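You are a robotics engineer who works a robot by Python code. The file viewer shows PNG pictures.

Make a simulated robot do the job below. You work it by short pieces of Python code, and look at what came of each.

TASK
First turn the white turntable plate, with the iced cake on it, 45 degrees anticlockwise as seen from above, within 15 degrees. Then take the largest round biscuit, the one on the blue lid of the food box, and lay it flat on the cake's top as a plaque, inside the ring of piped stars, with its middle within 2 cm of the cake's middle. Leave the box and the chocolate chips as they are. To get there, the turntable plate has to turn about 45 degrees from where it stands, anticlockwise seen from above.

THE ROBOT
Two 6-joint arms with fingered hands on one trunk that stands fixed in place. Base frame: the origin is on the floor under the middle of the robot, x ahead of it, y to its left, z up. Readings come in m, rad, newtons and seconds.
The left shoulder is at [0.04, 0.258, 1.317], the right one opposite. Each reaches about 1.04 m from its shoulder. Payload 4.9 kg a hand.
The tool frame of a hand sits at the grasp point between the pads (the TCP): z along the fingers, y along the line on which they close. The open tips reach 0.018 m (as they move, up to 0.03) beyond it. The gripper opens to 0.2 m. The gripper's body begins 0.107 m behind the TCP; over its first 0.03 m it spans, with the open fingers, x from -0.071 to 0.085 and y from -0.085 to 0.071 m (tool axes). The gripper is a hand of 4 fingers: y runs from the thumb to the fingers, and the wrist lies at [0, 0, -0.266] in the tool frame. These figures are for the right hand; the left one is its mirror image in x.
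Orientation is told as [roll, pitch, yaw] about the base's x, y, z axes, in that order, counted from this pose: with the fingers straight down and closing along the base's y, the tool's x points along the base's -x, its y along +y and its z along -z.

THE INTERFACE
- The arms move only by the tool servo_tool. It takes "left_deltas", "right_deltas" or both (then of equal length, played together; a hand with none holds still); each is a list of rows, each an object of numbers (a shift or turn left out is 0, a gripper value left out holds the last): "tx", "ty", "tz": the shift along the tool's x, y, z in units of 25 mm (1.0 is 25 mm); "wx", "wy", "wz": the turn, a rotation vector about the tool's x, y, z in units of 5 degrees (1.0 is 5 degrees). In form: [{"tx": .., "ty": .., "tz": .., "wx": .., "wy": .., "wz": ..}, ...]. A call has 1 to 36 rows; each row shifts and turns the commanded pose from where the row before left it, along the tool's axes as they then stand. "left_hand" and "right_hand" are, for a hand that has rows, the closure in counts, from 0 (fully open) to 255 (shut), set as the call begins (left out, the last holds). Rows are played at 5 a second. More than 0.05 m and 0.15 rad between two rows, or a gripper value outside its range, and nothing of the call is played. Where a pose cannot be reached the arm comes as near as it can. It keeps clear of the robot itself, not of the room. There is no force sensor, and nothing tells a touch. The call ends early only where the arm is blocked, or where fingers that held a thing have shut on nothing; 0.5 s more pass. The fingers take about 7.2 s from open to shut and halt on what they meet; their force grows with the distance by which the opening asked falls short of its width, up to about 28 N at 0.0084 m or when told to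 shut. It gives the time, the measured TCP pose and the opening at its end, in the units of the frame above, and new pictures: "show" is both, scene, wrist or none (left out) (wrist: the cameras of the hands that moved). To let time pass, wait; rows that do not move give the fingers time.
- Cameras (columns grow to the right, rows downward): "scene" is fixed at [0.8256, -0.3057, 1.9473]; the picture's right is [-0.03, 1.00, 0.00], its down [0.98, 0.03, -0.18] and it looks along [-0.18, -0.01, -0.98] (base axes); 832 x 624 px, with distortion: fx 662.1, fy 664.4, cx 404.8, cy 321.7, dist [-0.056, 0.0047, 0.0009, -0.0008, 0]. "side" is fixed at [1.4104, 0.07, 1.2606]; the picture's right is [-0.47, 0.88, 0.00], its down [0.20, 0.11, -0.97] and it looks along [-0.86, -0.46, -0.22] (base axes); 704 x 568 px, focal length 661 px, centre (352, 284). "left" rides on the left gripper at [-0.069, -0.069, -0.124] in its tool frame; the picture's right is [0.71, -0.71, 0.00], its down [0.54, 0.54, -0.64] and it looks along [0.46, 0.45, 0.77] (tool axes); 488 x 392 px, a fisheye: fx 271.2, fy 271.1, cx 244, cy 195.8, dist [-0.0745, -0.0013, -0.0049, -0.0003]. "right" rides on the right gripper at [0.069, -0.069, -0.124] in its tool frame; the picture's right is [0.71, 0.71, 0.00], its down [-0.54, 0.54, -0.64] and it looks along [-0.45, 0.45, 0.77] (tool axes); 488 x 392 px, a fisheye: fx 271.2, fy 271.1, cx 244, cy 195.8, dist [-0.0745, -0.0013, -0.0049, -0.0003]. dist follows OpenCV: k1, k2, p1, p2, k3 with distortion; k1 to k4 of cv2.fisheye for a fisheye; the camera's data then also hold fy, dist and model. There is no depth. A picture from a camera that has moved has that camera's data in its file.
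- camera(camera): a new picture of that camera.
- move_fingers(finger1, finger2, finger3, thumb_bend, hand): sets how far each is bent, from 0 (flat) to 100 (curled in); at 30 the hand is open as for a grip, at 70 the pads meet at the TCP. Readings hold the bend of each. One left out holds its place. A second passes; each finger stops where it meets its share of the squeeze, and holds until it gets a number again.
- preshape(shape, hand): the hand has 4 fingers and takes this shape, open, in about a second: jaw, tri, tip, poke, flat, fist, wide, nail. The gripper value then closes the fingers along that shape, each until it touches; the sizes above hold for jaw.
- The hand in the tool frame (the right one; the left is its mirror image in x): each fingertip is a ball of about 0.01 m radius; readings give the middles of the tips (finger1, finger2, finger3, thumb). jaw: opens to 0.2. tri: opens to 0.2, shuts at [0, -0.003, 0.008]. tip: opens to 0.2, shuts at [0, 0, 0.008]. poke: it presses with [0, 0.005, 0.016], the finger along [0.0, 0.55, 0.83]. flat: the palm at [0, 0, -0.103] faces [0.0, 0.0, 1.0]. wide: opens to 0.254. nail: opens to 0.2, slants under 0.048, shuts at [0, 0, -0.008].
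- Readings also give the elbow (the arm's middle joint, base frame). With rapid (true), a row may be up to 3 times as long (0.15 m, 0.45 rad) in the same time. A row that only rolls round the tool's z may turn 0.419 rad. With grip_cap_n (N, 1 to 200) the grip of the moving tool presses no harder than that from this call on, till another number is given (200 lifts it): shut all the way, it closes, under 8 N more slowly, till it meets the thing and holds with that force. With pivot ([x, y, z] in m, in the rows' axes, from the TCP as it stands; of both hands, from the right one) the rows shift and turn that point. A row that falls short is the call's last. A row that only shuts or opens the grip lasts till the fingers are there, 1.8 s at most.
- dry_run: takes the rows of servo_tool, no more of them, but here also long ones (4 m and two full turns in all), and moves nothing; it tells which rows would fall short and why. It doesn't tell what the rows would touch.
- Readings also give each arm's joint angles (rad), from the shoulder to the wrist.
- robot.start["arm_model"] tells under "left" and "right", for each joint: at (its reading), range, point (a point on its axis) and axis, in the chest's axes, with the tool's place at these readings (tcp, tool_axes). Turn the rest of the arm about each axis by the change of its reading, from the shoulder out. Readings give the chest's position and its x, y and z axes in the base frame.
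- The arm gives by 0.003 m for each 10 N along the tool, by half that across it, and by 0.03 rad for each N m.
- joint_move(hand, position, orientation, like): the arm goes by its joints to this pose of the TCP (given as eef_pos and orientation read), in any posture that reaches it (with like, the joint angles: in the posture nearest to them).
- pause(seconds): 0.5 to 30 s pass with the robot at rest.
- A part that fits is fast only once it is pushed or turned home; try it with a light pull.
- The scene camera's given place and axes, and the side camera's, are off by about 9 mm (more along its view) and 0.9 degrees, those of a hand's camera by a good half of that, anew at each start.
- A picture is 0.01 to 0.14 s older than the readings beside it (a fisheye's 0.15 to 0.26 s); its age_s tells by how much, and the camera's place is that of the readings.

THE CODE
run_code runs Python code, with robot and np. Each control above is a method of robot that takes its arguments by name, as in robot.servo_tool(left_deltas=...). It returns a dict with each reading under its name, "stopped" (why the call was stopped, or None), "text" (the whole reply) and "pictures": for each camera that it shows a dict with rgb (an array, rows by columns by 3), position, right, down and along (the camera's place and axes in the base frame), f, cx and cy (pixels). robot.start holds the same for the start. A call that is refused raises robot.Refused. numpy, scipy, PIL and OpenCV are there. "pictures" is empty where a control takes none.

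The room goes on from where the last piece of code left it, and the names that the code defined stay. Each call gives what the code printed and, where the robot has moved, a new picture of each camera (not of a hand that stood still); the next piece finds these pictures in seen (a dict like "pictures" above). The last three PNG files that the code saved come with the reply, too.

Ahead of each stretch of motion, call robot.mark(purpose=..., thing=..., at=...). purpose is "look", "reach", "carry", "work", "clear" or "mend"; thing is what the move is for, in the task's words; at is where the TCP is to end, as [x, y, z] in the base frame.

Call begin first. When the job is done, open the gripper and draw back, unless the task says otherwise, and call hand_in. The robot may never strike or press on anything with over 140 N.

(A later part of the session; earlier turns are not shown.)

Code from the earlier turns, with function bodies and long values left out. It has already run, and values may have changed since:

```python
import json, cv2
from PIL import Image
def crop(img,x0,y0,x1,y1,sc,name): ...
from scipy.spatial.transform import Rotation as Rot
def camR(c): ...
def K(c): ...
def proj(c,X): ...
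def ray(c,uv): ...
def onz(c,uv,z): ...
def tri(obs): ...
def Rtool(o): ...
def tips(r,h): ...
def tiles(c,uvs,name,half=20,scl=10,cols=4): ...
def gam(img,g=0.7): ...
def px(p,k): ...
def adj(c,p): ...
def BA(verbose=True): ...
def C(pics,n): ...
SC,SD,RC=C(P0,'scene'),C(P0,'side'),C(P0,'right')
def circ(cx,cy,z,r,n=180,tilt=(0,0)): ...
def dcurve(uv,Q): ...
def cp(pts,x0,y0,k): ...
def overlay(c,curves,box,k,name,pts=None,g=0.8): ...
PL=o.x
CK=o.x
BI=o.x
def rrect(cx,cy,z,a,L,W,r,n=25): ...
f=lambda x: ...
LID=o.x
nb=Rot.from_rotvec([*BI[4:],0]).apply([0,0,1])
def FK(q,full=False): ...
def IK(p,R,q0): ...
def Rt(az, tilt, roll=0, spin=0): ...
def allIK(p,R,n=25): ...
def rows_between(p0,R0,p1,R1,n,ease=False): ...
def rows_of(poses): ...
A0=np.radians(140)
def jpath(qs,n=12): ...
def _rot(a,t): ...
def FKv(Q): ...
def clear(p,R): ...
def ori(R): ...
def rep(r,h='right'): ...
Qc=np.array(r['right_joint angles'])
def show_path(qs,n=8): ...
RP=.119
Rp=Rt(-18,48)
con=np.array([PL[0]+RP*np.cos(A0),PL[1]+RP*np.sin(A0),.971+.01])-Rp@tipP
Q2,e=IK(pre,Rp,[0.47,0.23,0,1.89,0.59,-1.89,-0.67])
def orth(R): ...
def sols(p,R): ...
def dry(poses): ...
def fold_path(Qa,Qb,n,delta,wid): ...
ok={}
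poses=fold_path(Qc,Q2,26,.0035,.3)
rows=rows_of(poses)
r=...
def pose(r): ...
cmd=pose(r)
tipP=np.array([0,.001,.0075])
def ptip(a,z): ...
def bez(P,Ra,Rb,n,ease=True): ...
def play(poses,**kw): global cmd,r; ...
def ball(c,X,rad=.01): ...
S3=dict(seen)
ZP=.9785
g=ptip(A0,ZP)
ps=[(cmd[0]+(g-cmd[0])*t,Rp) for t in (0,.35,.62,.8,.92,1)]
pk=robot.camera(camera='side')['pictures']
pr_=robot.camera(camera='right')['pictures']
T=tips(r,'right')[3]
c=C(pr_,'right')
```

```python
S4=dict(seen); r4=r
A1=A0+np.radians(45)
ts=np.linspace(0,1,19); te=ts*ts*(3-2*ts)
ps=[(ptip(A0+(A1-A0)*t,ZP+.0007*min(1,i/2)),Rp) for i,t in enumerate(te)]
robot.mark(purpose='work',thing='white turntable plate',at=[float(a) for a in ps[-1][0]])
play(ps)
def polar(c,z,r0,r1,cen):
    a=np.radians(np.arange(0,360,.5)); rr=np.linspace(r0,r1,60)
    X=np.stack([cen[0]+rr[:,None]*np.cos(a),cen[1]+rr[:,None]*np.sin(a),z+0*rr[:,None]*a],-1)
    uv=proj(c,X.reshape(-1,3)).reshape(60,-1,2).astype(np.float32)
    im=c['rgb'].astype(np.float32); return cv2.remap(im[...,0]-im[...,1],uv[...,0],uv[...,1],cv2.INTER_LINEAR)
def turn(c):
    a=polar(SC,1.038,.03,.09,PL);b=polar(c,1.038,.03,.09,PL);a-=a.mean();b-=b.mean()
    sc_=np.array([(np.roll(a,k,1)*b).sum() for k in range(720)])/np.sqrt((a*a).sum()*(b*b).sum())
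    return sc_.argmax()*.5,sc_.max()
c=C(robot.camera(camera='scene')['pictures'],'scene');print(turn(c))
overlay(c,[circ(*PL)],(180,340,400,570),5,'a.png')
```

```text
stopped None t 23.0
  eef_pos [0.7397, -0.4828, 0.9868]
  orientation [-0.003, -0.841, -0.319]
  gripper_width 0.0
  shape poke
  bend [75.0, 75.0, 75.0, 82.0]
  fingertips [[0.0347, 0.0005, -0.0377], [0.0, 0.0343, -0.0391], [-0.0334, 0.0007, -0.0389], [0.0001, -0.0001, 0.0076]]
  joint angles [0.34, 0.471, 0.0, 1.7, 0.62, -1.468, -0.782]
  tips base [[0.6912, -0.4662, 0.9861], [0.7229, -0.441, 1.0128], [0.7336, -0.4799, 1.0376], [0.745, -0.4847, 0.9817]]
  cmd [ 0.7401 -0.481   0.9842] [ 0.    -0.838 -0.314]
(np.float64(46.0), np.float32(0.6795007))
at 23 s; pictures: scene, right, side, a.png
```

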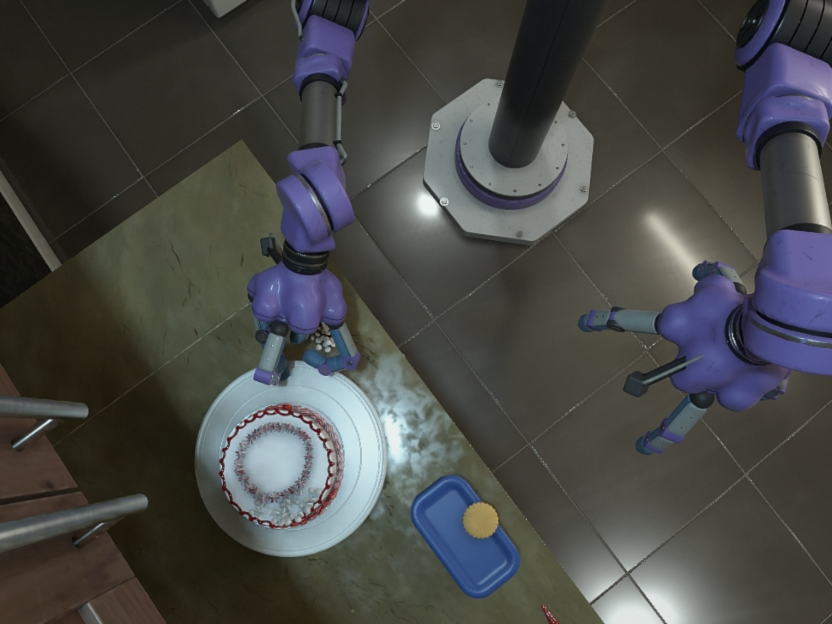

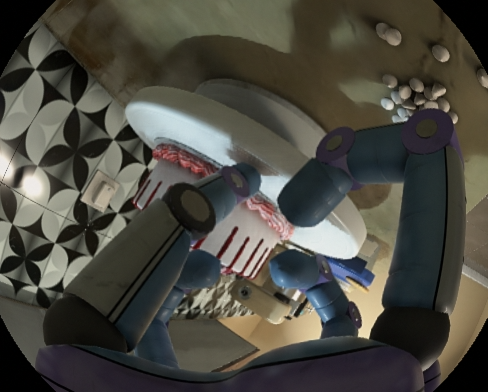

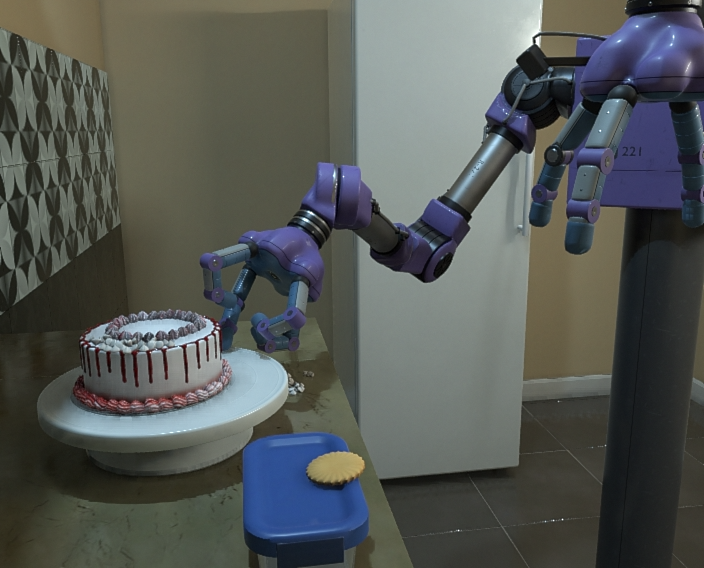

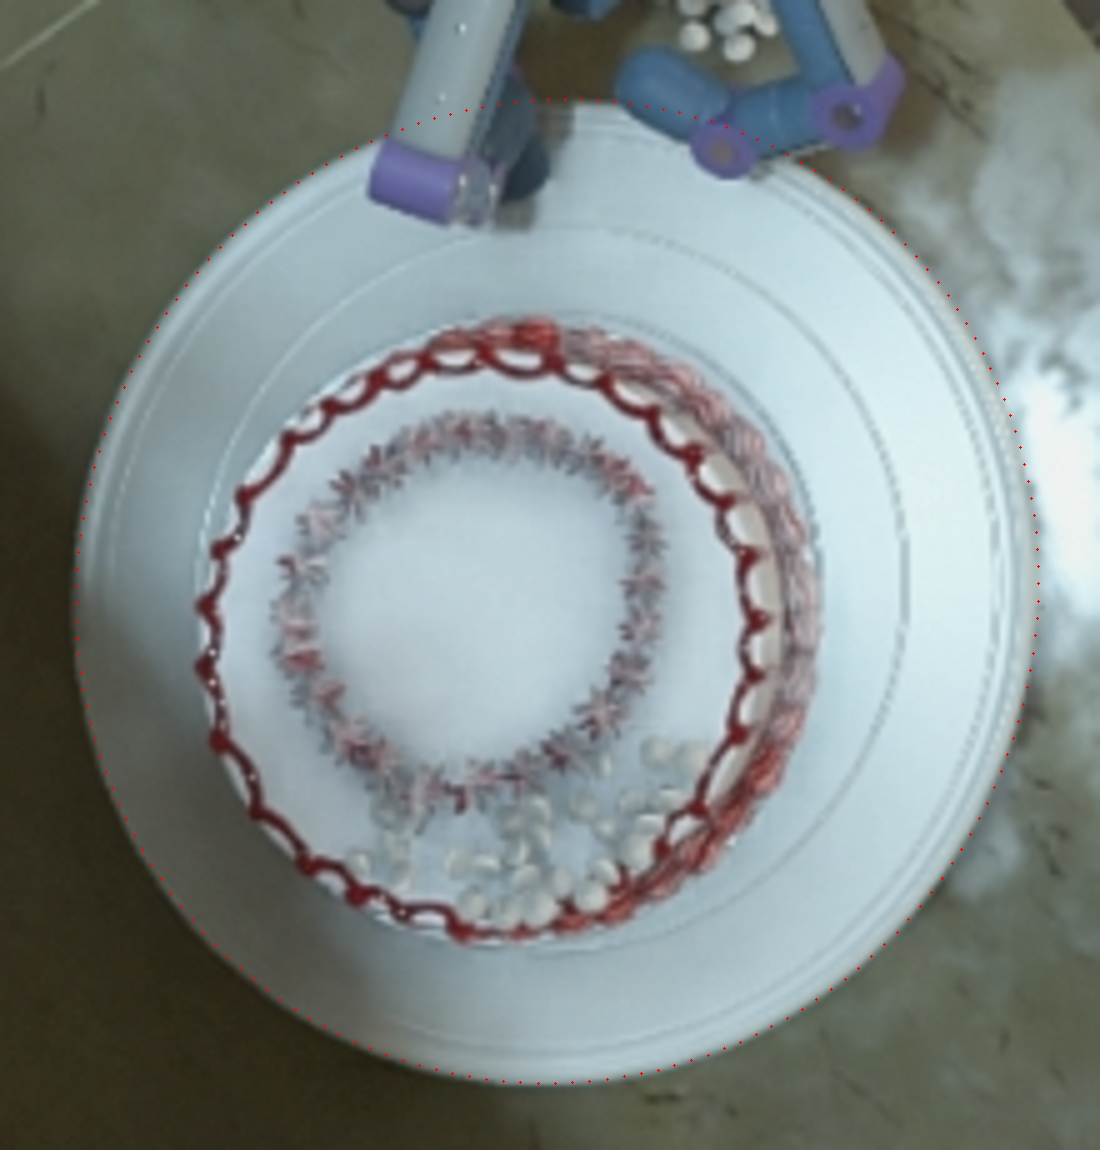

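```python
S5=dict(seen); r5=r
c=C(S3,'right')
cur=[circ(*BI[:4],n=60,tilt=BI[4:]),circ(*BI[:4],n=60,tilt=BI[4:])-nb*.004,rrect(*LID)]
overlay(c,cur,(295,215,365,280),14,'a.png')
# average several side pictures for less grain
ims=[robot.camera(camera='side')['pictures']['side']['rgb'].astype(float) for _ in range(6)]
av=np.mean(ims,0)
Image.fromarray(gam(av,.55)).crop((295,440,375,500)).resize((1280,960),Image.LANCZOS).save('b.png')
q=r['right_joint angles']
for az in (0,-10,-20,-25,-30,-35):
    for th in (36,40,45,50,55):
        R=Rt(az,th); p=np.array([.9502,-.1973,.976])-R[:,2]*.005
        q2,e=IK(p,R,[1,-.1,0,.7,0,-1.2,-.7])
        mid=np.array([.8,-.33,1.15])
        t=dry(bez([cmd[0],mid],cmd[1],Rt(-18,48),4)+bez([mid,p+[0,0,.08],p],Rt(-18,48),R,8)[1:])
        print(az,th,q2.round(2),round(e,4),t[:170])
```

```text
0 36 [ 1.15 -0.08  0.    0.5   0.25 -1.2  -1.16] 0.0 every row is in reach
0 40 [ 1.05 -0.09  0.    0.66  0.23 -1.19 -1.16] 0.0 every row is in reach
0 45 [ 0.96 -0.09  0.    0.79  0.2  -1.13 -1.19] 0.0 every row is in reach
0 50 [ 0.88 -0.09  0.    0.88  0.16 -1.05 -1.21] 0.0 every row is in reach
0 55 [ 0.81 -0.1   0.    0.95  0.12 -0.94 -1.24] 0.0 every row is in reach
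-10 36 [ 1.2  -0.12  0.    0.41  0.09 -1.18 -0.91] 0.0 every row is in reach
-10 40 [ 1.08 -0.13  0.    0.6   0.06 -1.19 -0.92] 0.0 every row is in reach
-10 45 [ 0.98 -0.14  0.    0.74 -0.   -1.14 -0.93] 0.0 every row is in reach
-10 50 [ 0.91 -0.15  0.    0.83 -0.07 -1.06 -0.94] 0.0 every row is in reach
-10 55 [ 0.84 -0.15  0.    0.9  -0.15 -0.96 -0.95] 0.0 every row is in reach
-20 36 [ 1.32 -0.15  0.    0.17 -0.09 -1.1  -0.65] 0.0036 right hand would fall short: row 12 (row 12: the arm is stretched; short by 0.007 m and 0.017 rad; no clear posture reaches the last pose from here; it does with the tool
-20 40 [ 1.18 -0.16  0.    0.41 -0.12 -1.17 -0.65] 0.0 every row is in reach
-20 45 [ 1.06 -0.18  0.    0.6  -0.19 -1.15 -0.65] 0.0 every row is in reach
-20 50 [ 0.97 -0.19  0.    0.7  -0.28 -1.09 -0.65] 0.0 right hand would fall short: row 11, 12 (row 11: the arm would meet the other arm; short by 0.02 m and 0.0 rad; no clear posture reaches the last pose from here; it does 
-20 55 [ 0.9  -0.2   0.    0.77 -0.39 -1.01 -0.63] 0.0 right hand would fall short: row 10, 11, 12 (row 10: the arm would meet the other arm; short by 0.014 m and 0.017 rad; no clear posture reaches the last pose from here; i
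-25 36 [ 1.32 -0.16  0.    0.17 -0.14 -1.12 -0.53] 0.0086 right hand would fall short: row 11, 12 (row 11: the arm is stretched; short by 0.008 m and 0.017 rad; no clear posture reaches the last pose from here; it does with the 
-25 40 [ 1.31 -0.17  0.    0.17 -0.23 -1.09 -0.49] 0.0016 every row is in reach
-25 45 [ 1.12 -0.19  0.    0.47 -0.28 -1.15 -0.5 ] 0.0 right hand would fall short: row 10, 11, 12 (row 10: the arm would meet the other arm; short by 0.008 m and 0.0 rad; no clear posture reaches the last pose from here; it 
-25 50 [ 1.03 -0.21  0.    0.6  -0.38 -1.11 -0.49] 0.0 right hand would fall short: row 10, 11, 12 (row 10: the arm would meet the other arm; short by 0.025 m and 0.017 rad; no clear posture reaches the last pose from here; i
-25 55 [ 0.96 -0.22  0.    0.67 -0.49 -1.04 -0.47] 0.0 right hand would fall short: row 9, 10, 11, 12 (row 9: the arm would meet the other arm; short by 0.008 m and 0.0 rad; no clear posture reaches the last pose from here; i
-30 36 [ 1.32 -0.17  0.    0.17 -0.18 -1.15 -0.42] 0.0141 right hand would fall short: row 11, 12 (row 11: the arm is stretched; short by 0.018 m and 0.035 rad; no clear posture reaches the last pose from here; it does with the 
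-30 40 [ 1.3  -0.19  0.    0.17 -0.27 -1.11 -0.37] 0.0079 right hand would fall short: row 10, 11, 12 (row 10: the arm would meet the other arm; short by 0.006 m and 0.0 rad; no clear posture reaches the last pose from here; it 
-30 45 [ 1.28 -0.2   0.    0.17 -0.4  -1.07 -0.31] 0.0011 right hand would fall short: row 10, 11, 12 (row 10: the arm would meet the other arm; short by 0.027 m and 0.035 rad; no clear posture reaches the last pose from here; i
-30 50 [ 1.12 -0.22  0.    0.43 -0.47 -1.11 -0.32] 0.0 right hand would fall short: row 9, 10, 11, 12 (row 9: the arm would meet the other arm; short by 0.013 m and 0.017 rad; no clear posture reaches the last pose from here;
-30 55 [ 1.04 -0.24  0.    0.53 -0.59 -1.07 -0.29] 0.0 right hand would fall short: row 9, 10, 11, 12 (row 9: the arm would meet the other arm; short by 0.022 m and 0.017 rad; no clear posture reaches the last pose from here;
-35 36 [ 1.31 -0.18  0.    0.17 -0.22 -1.17 -0.31] 0.0203 right hand would fall short: row 10, 11, 12 (row 10: the arm is stretched; short by 0.006 m and 0.017 rad; no clear posture reaches the last pose from here; it does with 
-35 40 [ 1.3  -0.2   0.    0.17 -0.31 -1.14 -0.27] 0.0149 right hand would fall short: row 10, 11, 12 (row 10: the arm would meet the other arm; short by 0.022 m and 0.035 rad; no clear posture reaches the last pose from here; i
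-35 45 [ 1.28 -0.21  0.    0.17 -0.43 -1.11 -0.2 ] 0.009 right hand would fall short: row 9, 10, 11, 12 (row 9: the arm would meet the other arm; short by 0.011 m and 0.017 rad; no clear posture reaches the last pose from here;
-35 50 [ 1.26 -0.23  0.    0.17 -0.57 -1.08 -0.12] 0.0043 right hand would fall short: row 9, 10, 11, 12 (row 9: the arm would meet the other arm; short by 0.023 m and 0.035 rad; no clear posture reaches the last pose from here;
-35 55 [ 1.23 -0.25  0.    0.17 -0.71 -1.05 -0.03] 0.0009 right hand would fall short: row 9, 10, 11, 12 (row 9: the arm would meet the other arm; short by 0.031 m and 0.035 rad; no clear posture reaches the last pose from here;
at 23 s; pictures: scene, side, a.png, b.png
```

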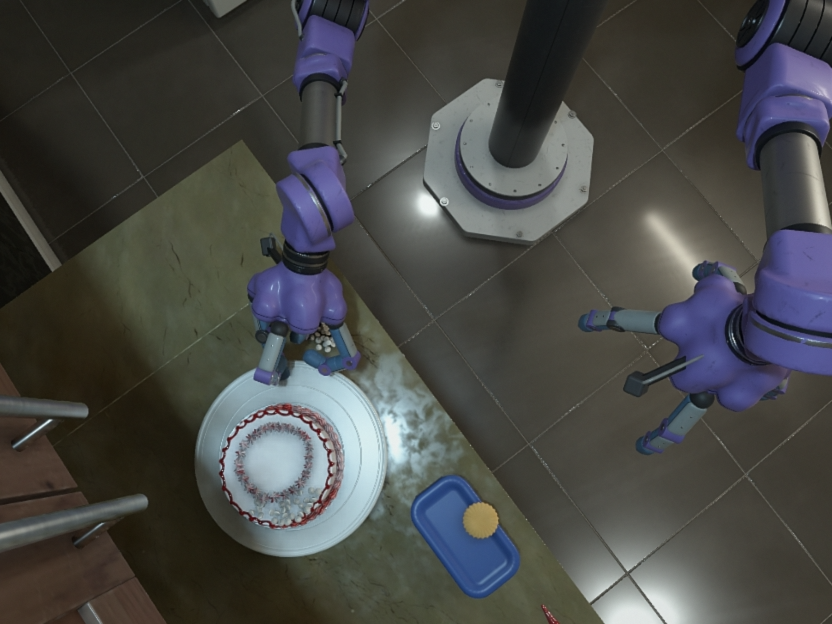

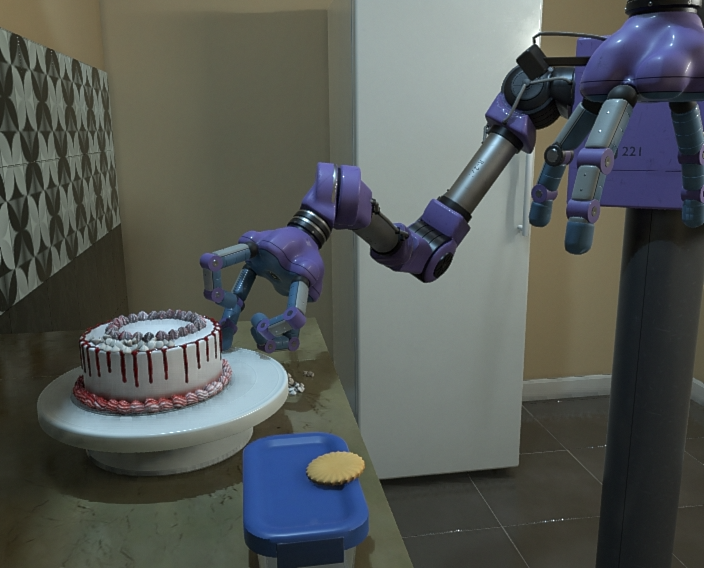

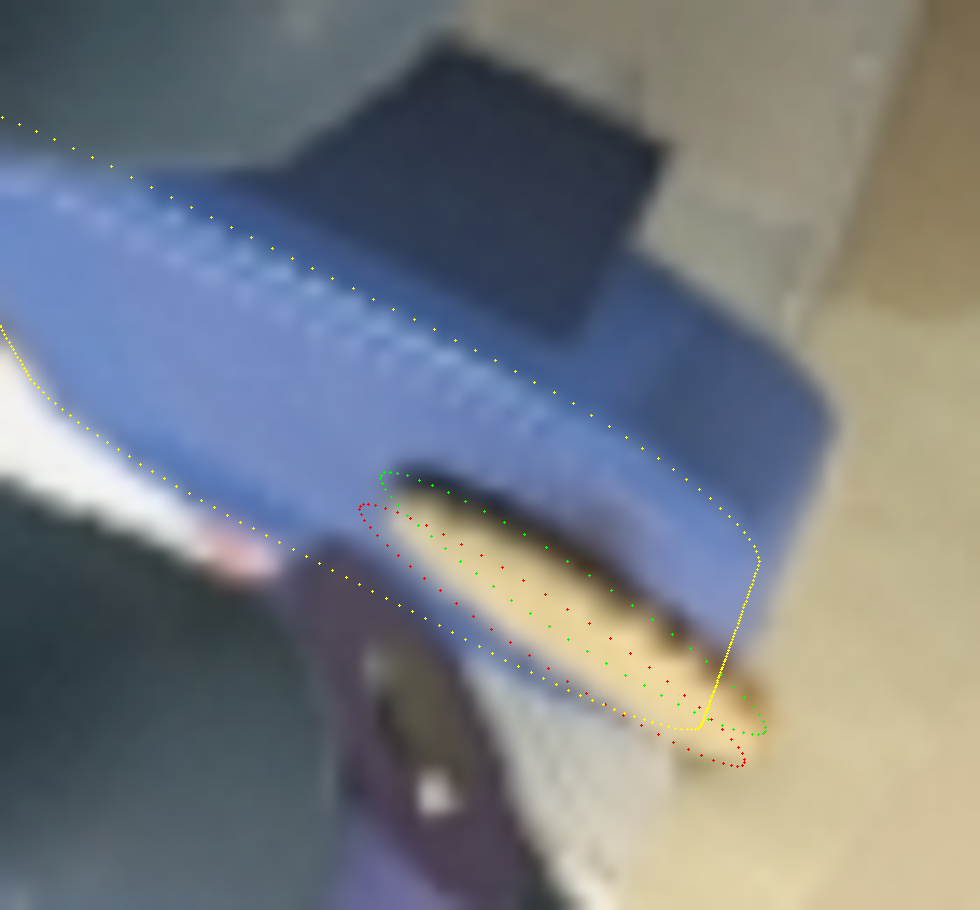

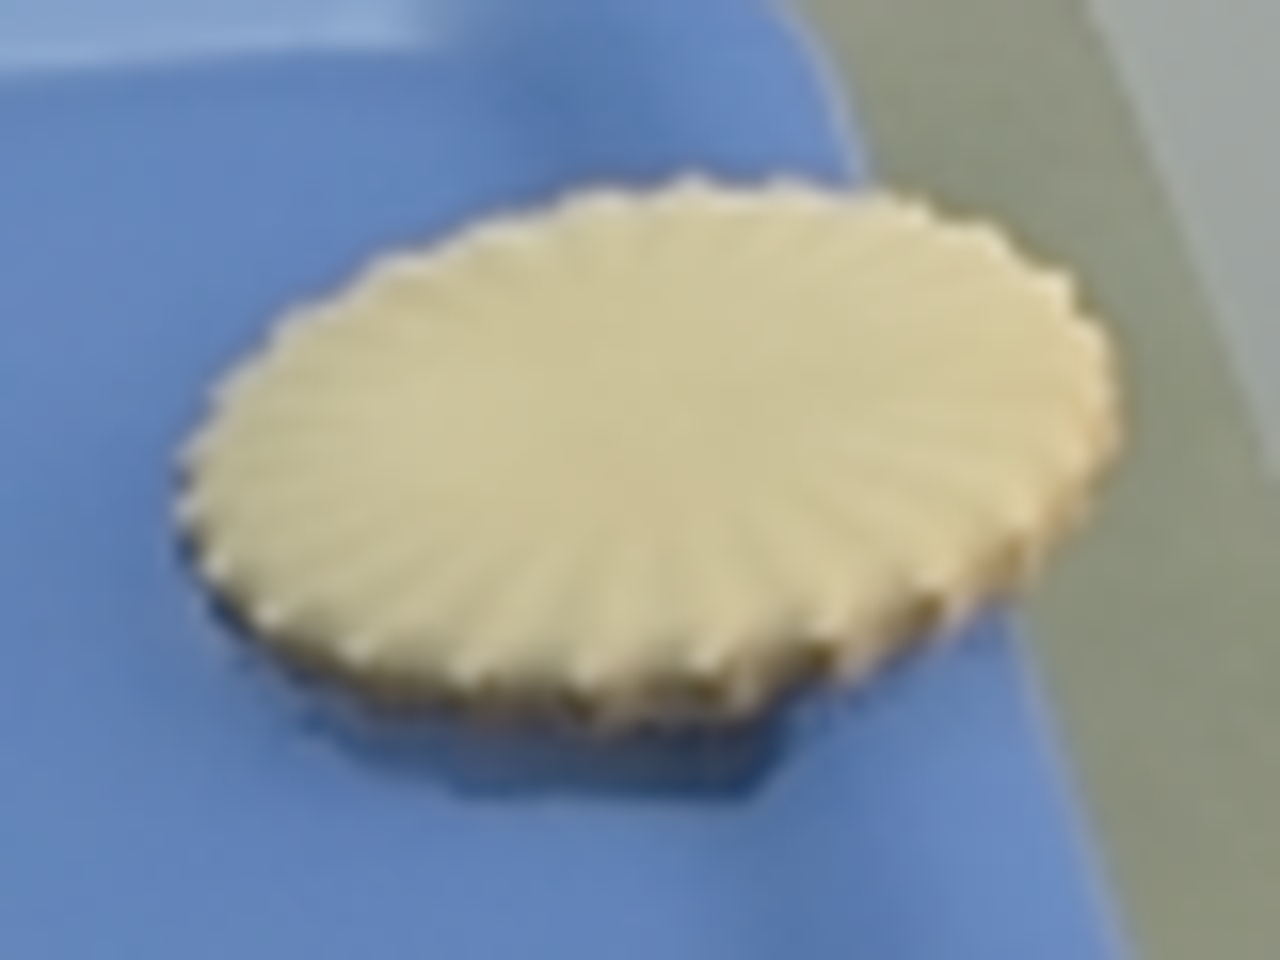

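```python
Rg=Rt(-18,39,3.0); print('closing axis',Rg[:,1].round(3),'dot normal',Rg[:,1]@nb)
Bc=np.array([.9505,-.1968,.9717])
gpos=Bc+nb*.004-Rg[:,2]*.017
mid=np.array([.81,-.285,1.085]);Rm=Rt(-18,44,1)
up=[(cmd[0]+[0,0,dz],Rp) for dz in (0,.003,.008,.018)]
robot.mark(purpose='reach',thing='largest round biscuit',at=[float(a) for a in gpos])
play(up+bez([up[-1][0],[.735,-.479,1.07],[.74,-.38,1.095],mid],Rp,Rm,11,ease=False)[1:])
r=robot.preshape(shape='tip',hand='right');rep(r)
cmd=pose(r)
hov=gpos+[0,0,.03]
play(bez([cmd[0],hov+[-.02,-.01,.04],hov],cmd[1],Rg,22),right_hand=168,grip_cap_n=20)
print(turn(C(robot.camera(camera='scene')['pictures'],'scene')))
```

```text
closing axis [0.309 0.95  0.052] dot normal 0.002584463220546996
stopped None t 26.7
  eef_pos [0.8093, -0.287, 1.0858]
  orientation [0.029, -0.764, -0.337]
  gripper_width 0.0
  shape poke
  bend [75.0, 75.0, 75.0, 82.0]
  fingertips [[0.0347, 0.0005, -0.0377], [0.0, 0.0343, -0.0391], [-0.0334, 0.0007, -0.0389], [0.0001, -0.0001, 0.0076]]
  joint angles [0.696, -0.061, 0.0, 1.553, 0.309, -1.824, -0.737]
  tips base [[0.7608, -0.2707, 1.089], [0.7941, -0.2465, 1.1147], [0.8065, -0.2865, 1.137], [0.8142, -0.2886, 1.0802]]
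  cmd [ 0.81  -0.285  1.085] [ 0.024 -0.768 -0.331]
stopped None t 27.6
  eef_pos [0.8094, -0.2866, 1.0856]
  orientation [0.029, -0.764, -0.337]
  gripper_width 0.1904
  shape tip
  bend [10.0, 32.0, 7.0, 32.0]
  fingertips [[0.1385, 0.0005, -0.0066], [0.0003, 0.1045, 0.0094], [-0.1386, -0.0001, -0.0076], [0.0002, -0.1086, 0.0085]]
  joint angles [0.696, -0.061, 0.0, 1.553, 0.309, -1.824, -0.737]
  tips base [[0.7108, -0.2517, 0.9946], [0.848, -0.1891, 1.0808], [0.8988, -0.3183, 1.187], [0.7811, -0.3914, 1.0771]]
stopped None t 32.5
  eef_pos [0.9412, -0.1937, 1.0183]
  orientation [0.069, -0.684, -0.36]
  gripper_width 0.0665
  shape tip
  bend [0.0, 57.0, 0.0, 57.0]
  fingertips [[0.146, -0.0005, -0.0144], [-0.0001, 0.0426, 0.0081], [-0.1459, 0.0, -0.0127], [-0.0008, -0.0439, 0.0076]]
  joint angles [1.107, -0.15, 0.0, 0.653, 0.044, -1.328, -0.703]
  tips base [[0.8263, -0.152, 0.9372], [0.9595, -0.1546, 1.0144], [1.0392, -0.2315, 1.1203], [0.9328, -0.2368, 1.0106]]
  cmd [ 0.9404 -0.1944  1.0189] [ 0.067 -0.68  -0.357]
(np.float64(48.5), np.float32(0.6809564))
at 33 s; pictures: scene, right, side
```

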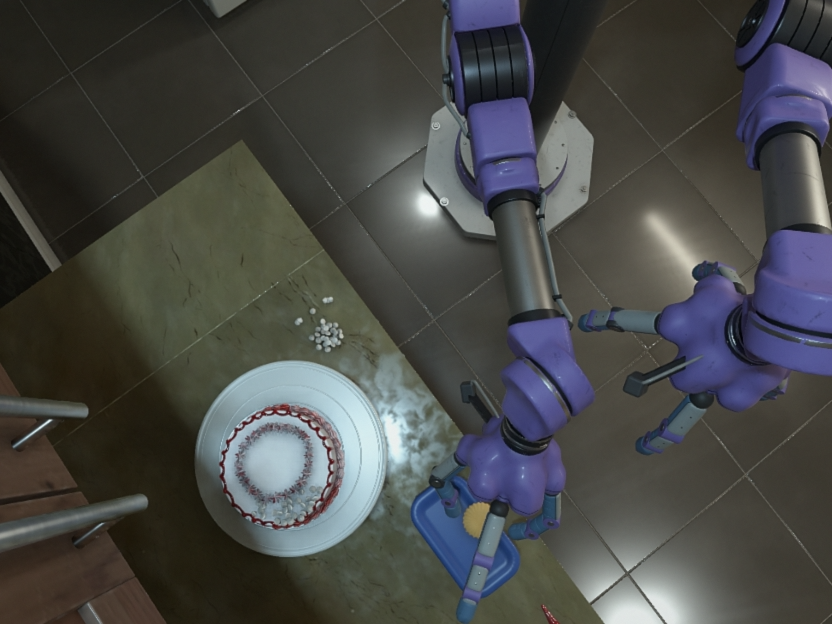

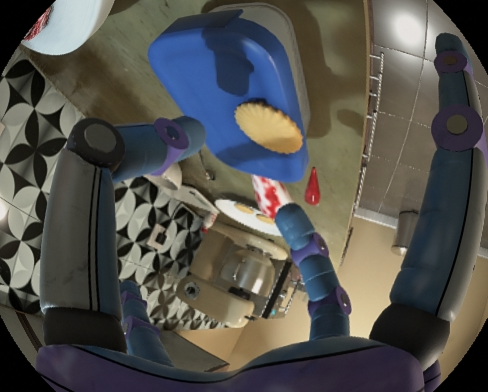

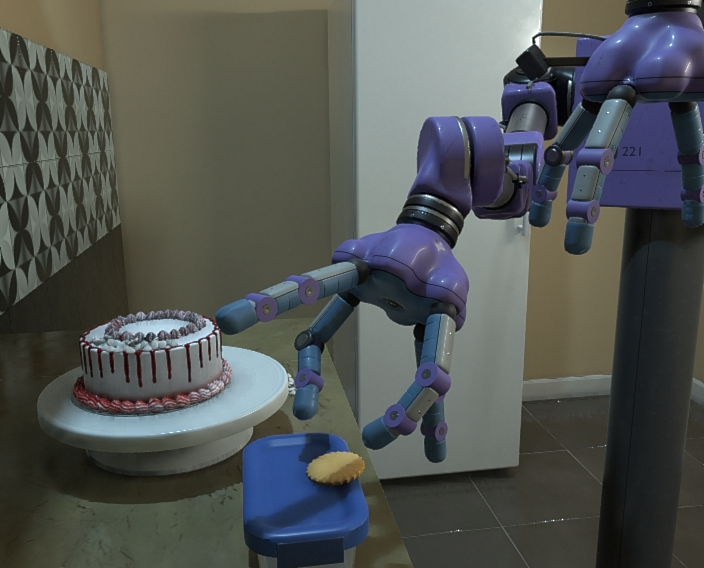

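```python
S6=dict(seen); r6=r
T=tips(r,'right')
for n,box,k,f in [('side',(270,360,420,500),8,'a.png'),('right',(130,50,340,260),6,'b.png'),('scene',(420,470,560,570),9,'c.png')]:
    c=C(S6,n); overlay(c,[circ(*BI[:4],n=90,tilt=BI[4:]),circ(*BI[:4],n=90,tilt=BI[4:])-nb*.0045,rrect(*LID),ball(c,T[1]),ball(c,T[3])],box,k,f,g=.65)
```

```text
at 33 s; pictures: a.png, b.png, c.png
```

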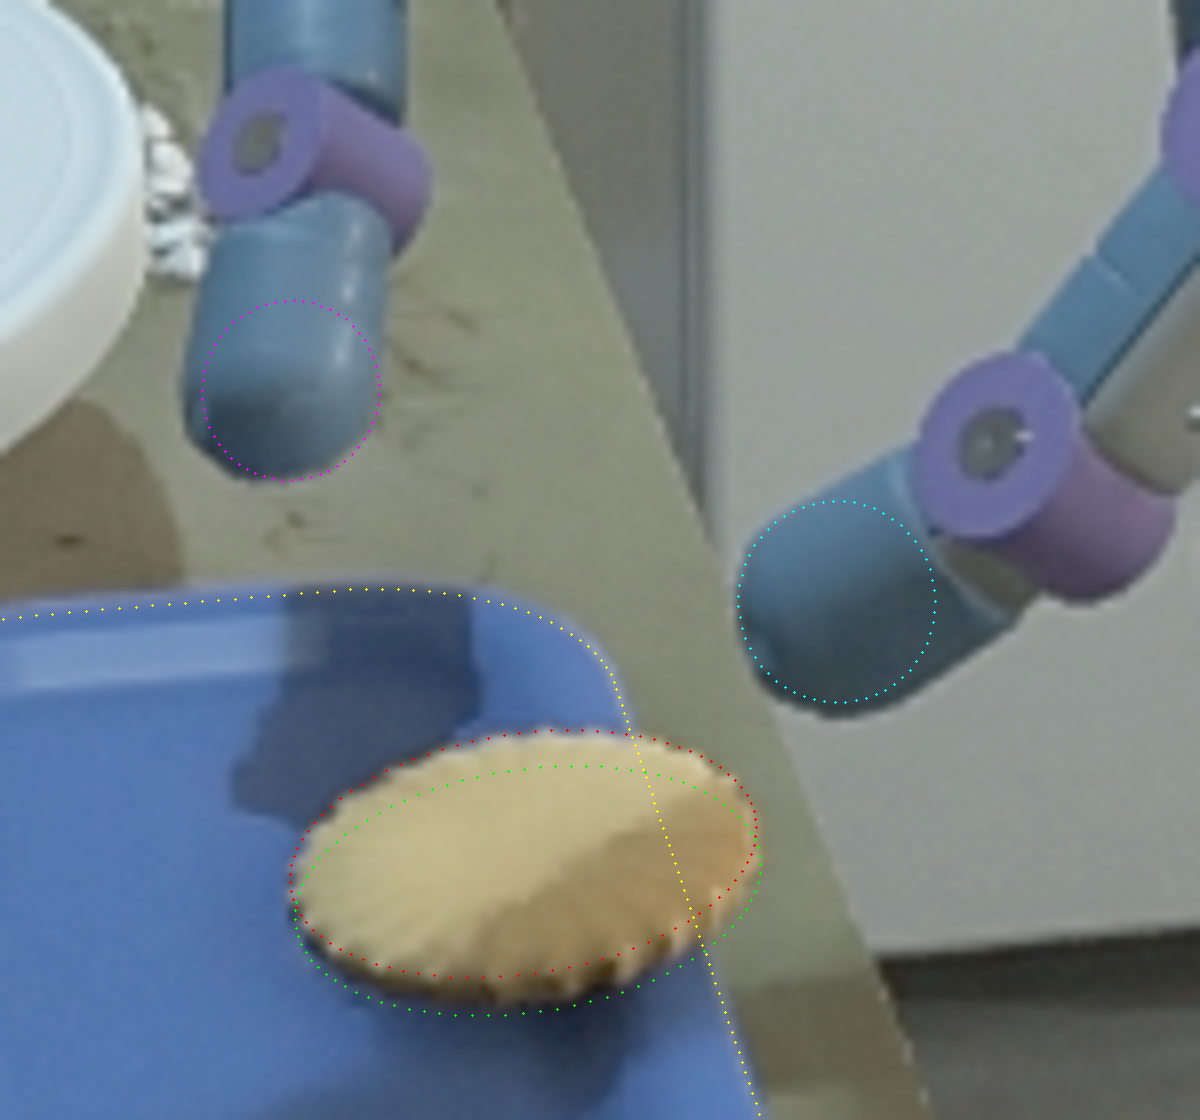

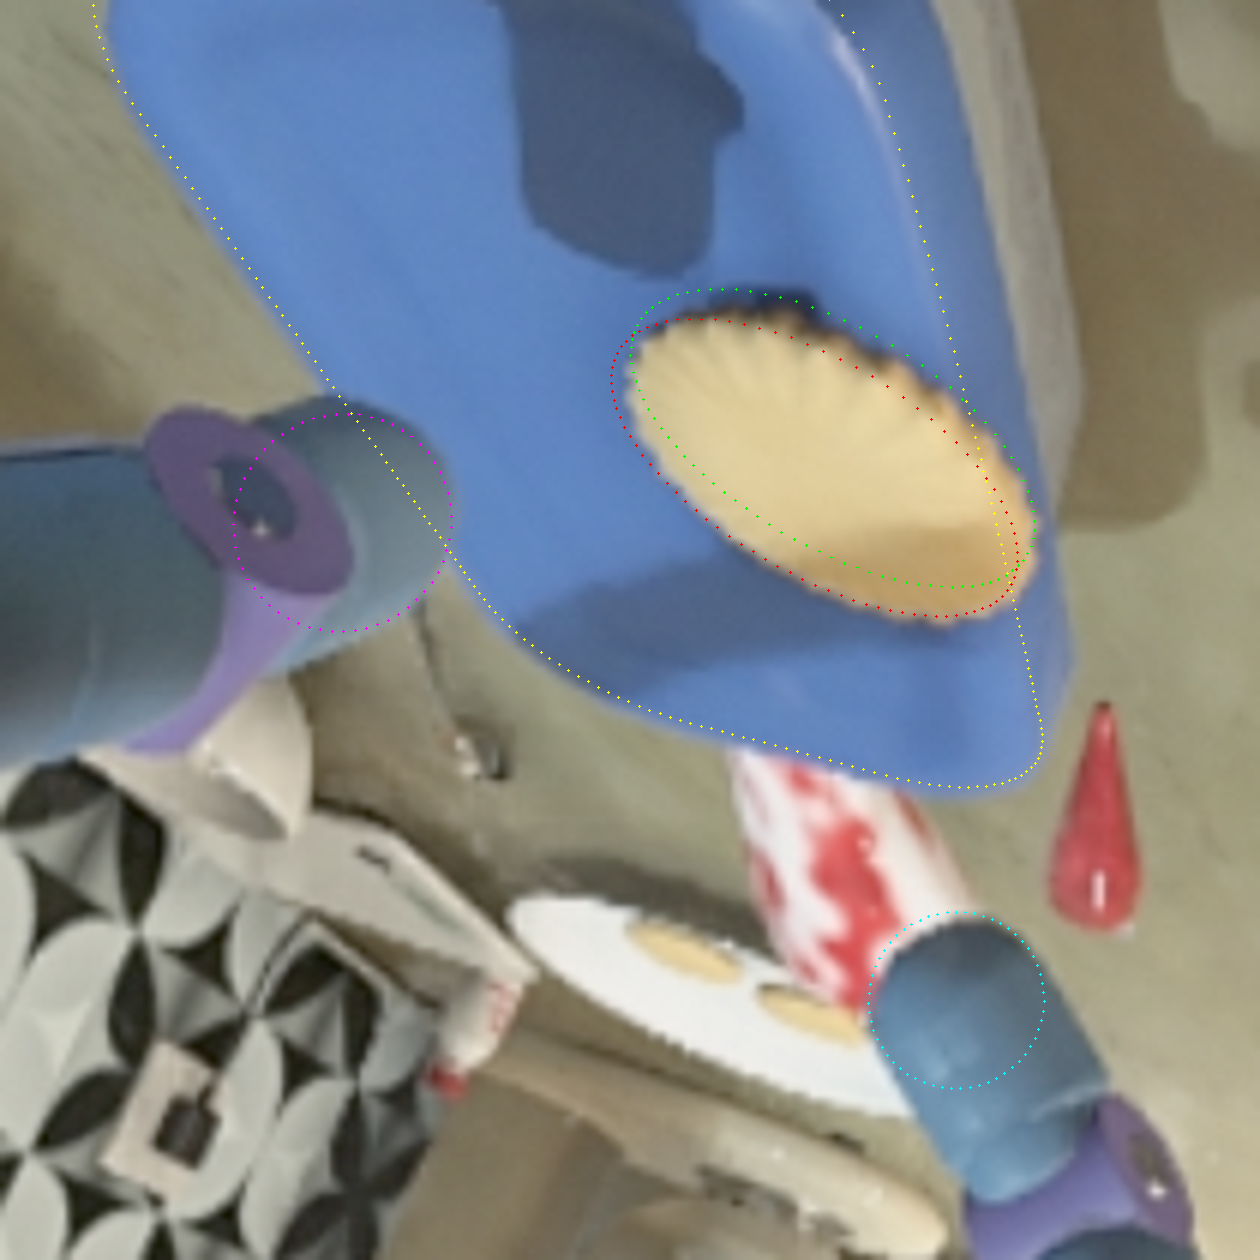

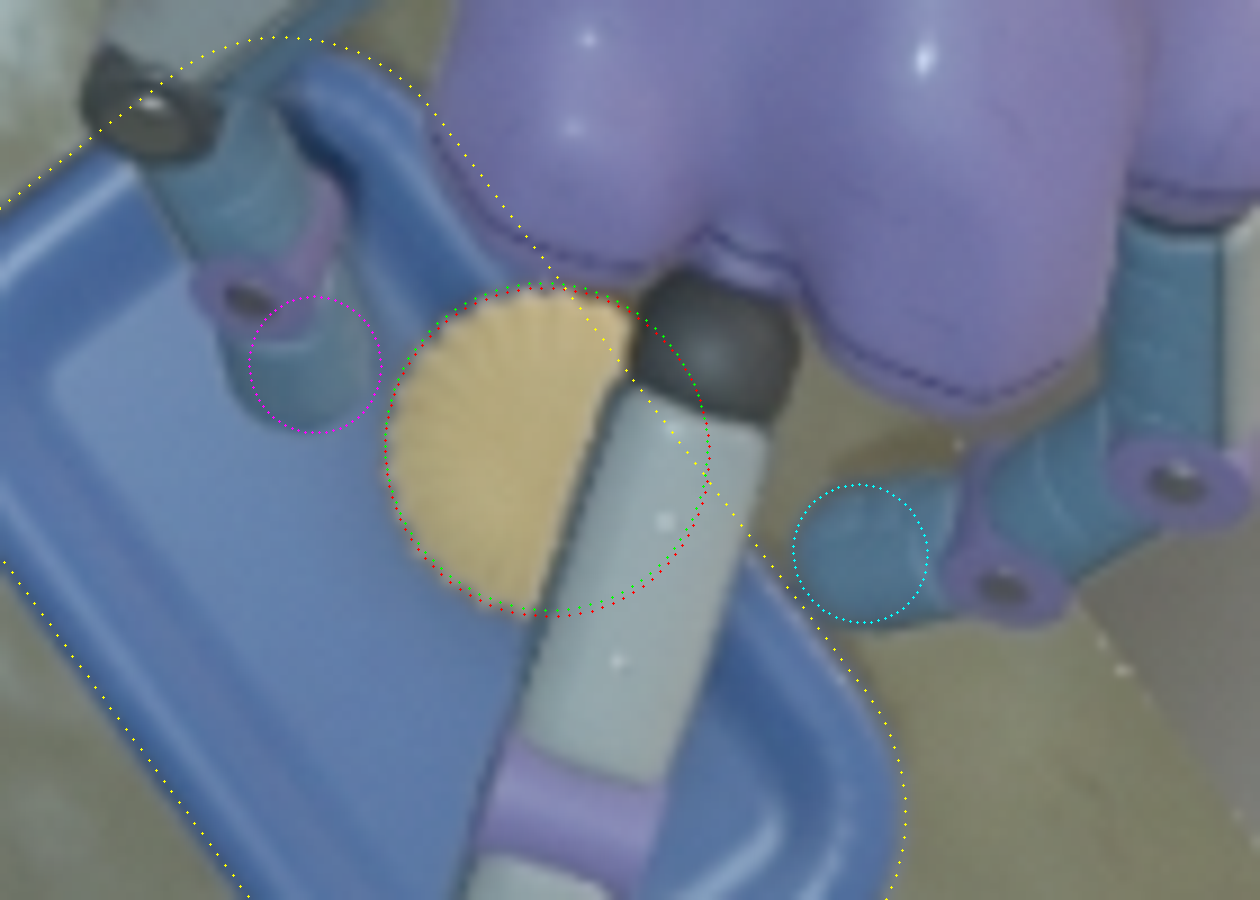

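```python
Bxy=np.array([.9502,-.1968])
def gp(z): return np.r_[Bxy,z]-Rg[:,2]*.008
g=gp(.9795)
robot.mark(purpose='reach',thing='largest round biscuit',at=[float(a) for a in gp(.977)])
play(bez([cmd[0],g+[0,0,.015],g],cmd[1],Rg,8),right_hand=177)
def look():
    P={}
    for n in ('side','right','scene'): P.update(robot.camera(camera=n)['pictures'])
    return P
def views(P,boxes=None):
    T=tips(r,'right')
    for n,box,k,f in boxes or [('side',(280,410,410,510),9,'a.png'),('right',(150,90,330,260),7,'b.png'),('scene',(420,470,560,570),9,'c.png')]:
        c=C(P,n); overlay(c,[circ(*BI[:4],n=90,tilt=BI[4:]),circ(*BI[:4],n=90,tilt=BI[4:])-nb*.0045,rrect(*LID),ball(c,T[1]),ball(c,T[3])],box,k,f,g=.65)
S7=look();r7=r;views(S7)
```

```text
stopped None t 34.6
  eef_pos [0.9477, -0.1955, 0.9847]
  orientation [0.068, -0.683, -0.361]
  gripper_width 0.0612
  shape tip
  bend [0.0, 58.0, 0.0, 58.0]
  fingertips [[0.1458, 0.0003, -0.0135], [0.0001, 0.0394, 0.0076], [-0.1374, 0.0, -0.0055], [0.0008, -0.0404, 0.0079]]
  joint angles [1.129, -0.143, 0.0, 0.524, -0.009, -1.203, -0.71]
  tips base [[0.8337, -0.1531, 0.9031], [0.9646, -0.1593, 0.9808], [1.044, -0.2323, 1.0757], [0.9393, -0.2349, 0.976]]
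  cmd [ 0.9453 -0.1956  0.9857] [ 0.067 -0.68  -0.357]
at 36 s; pictures: scene, right, side, a.png, b.png, c.png
```

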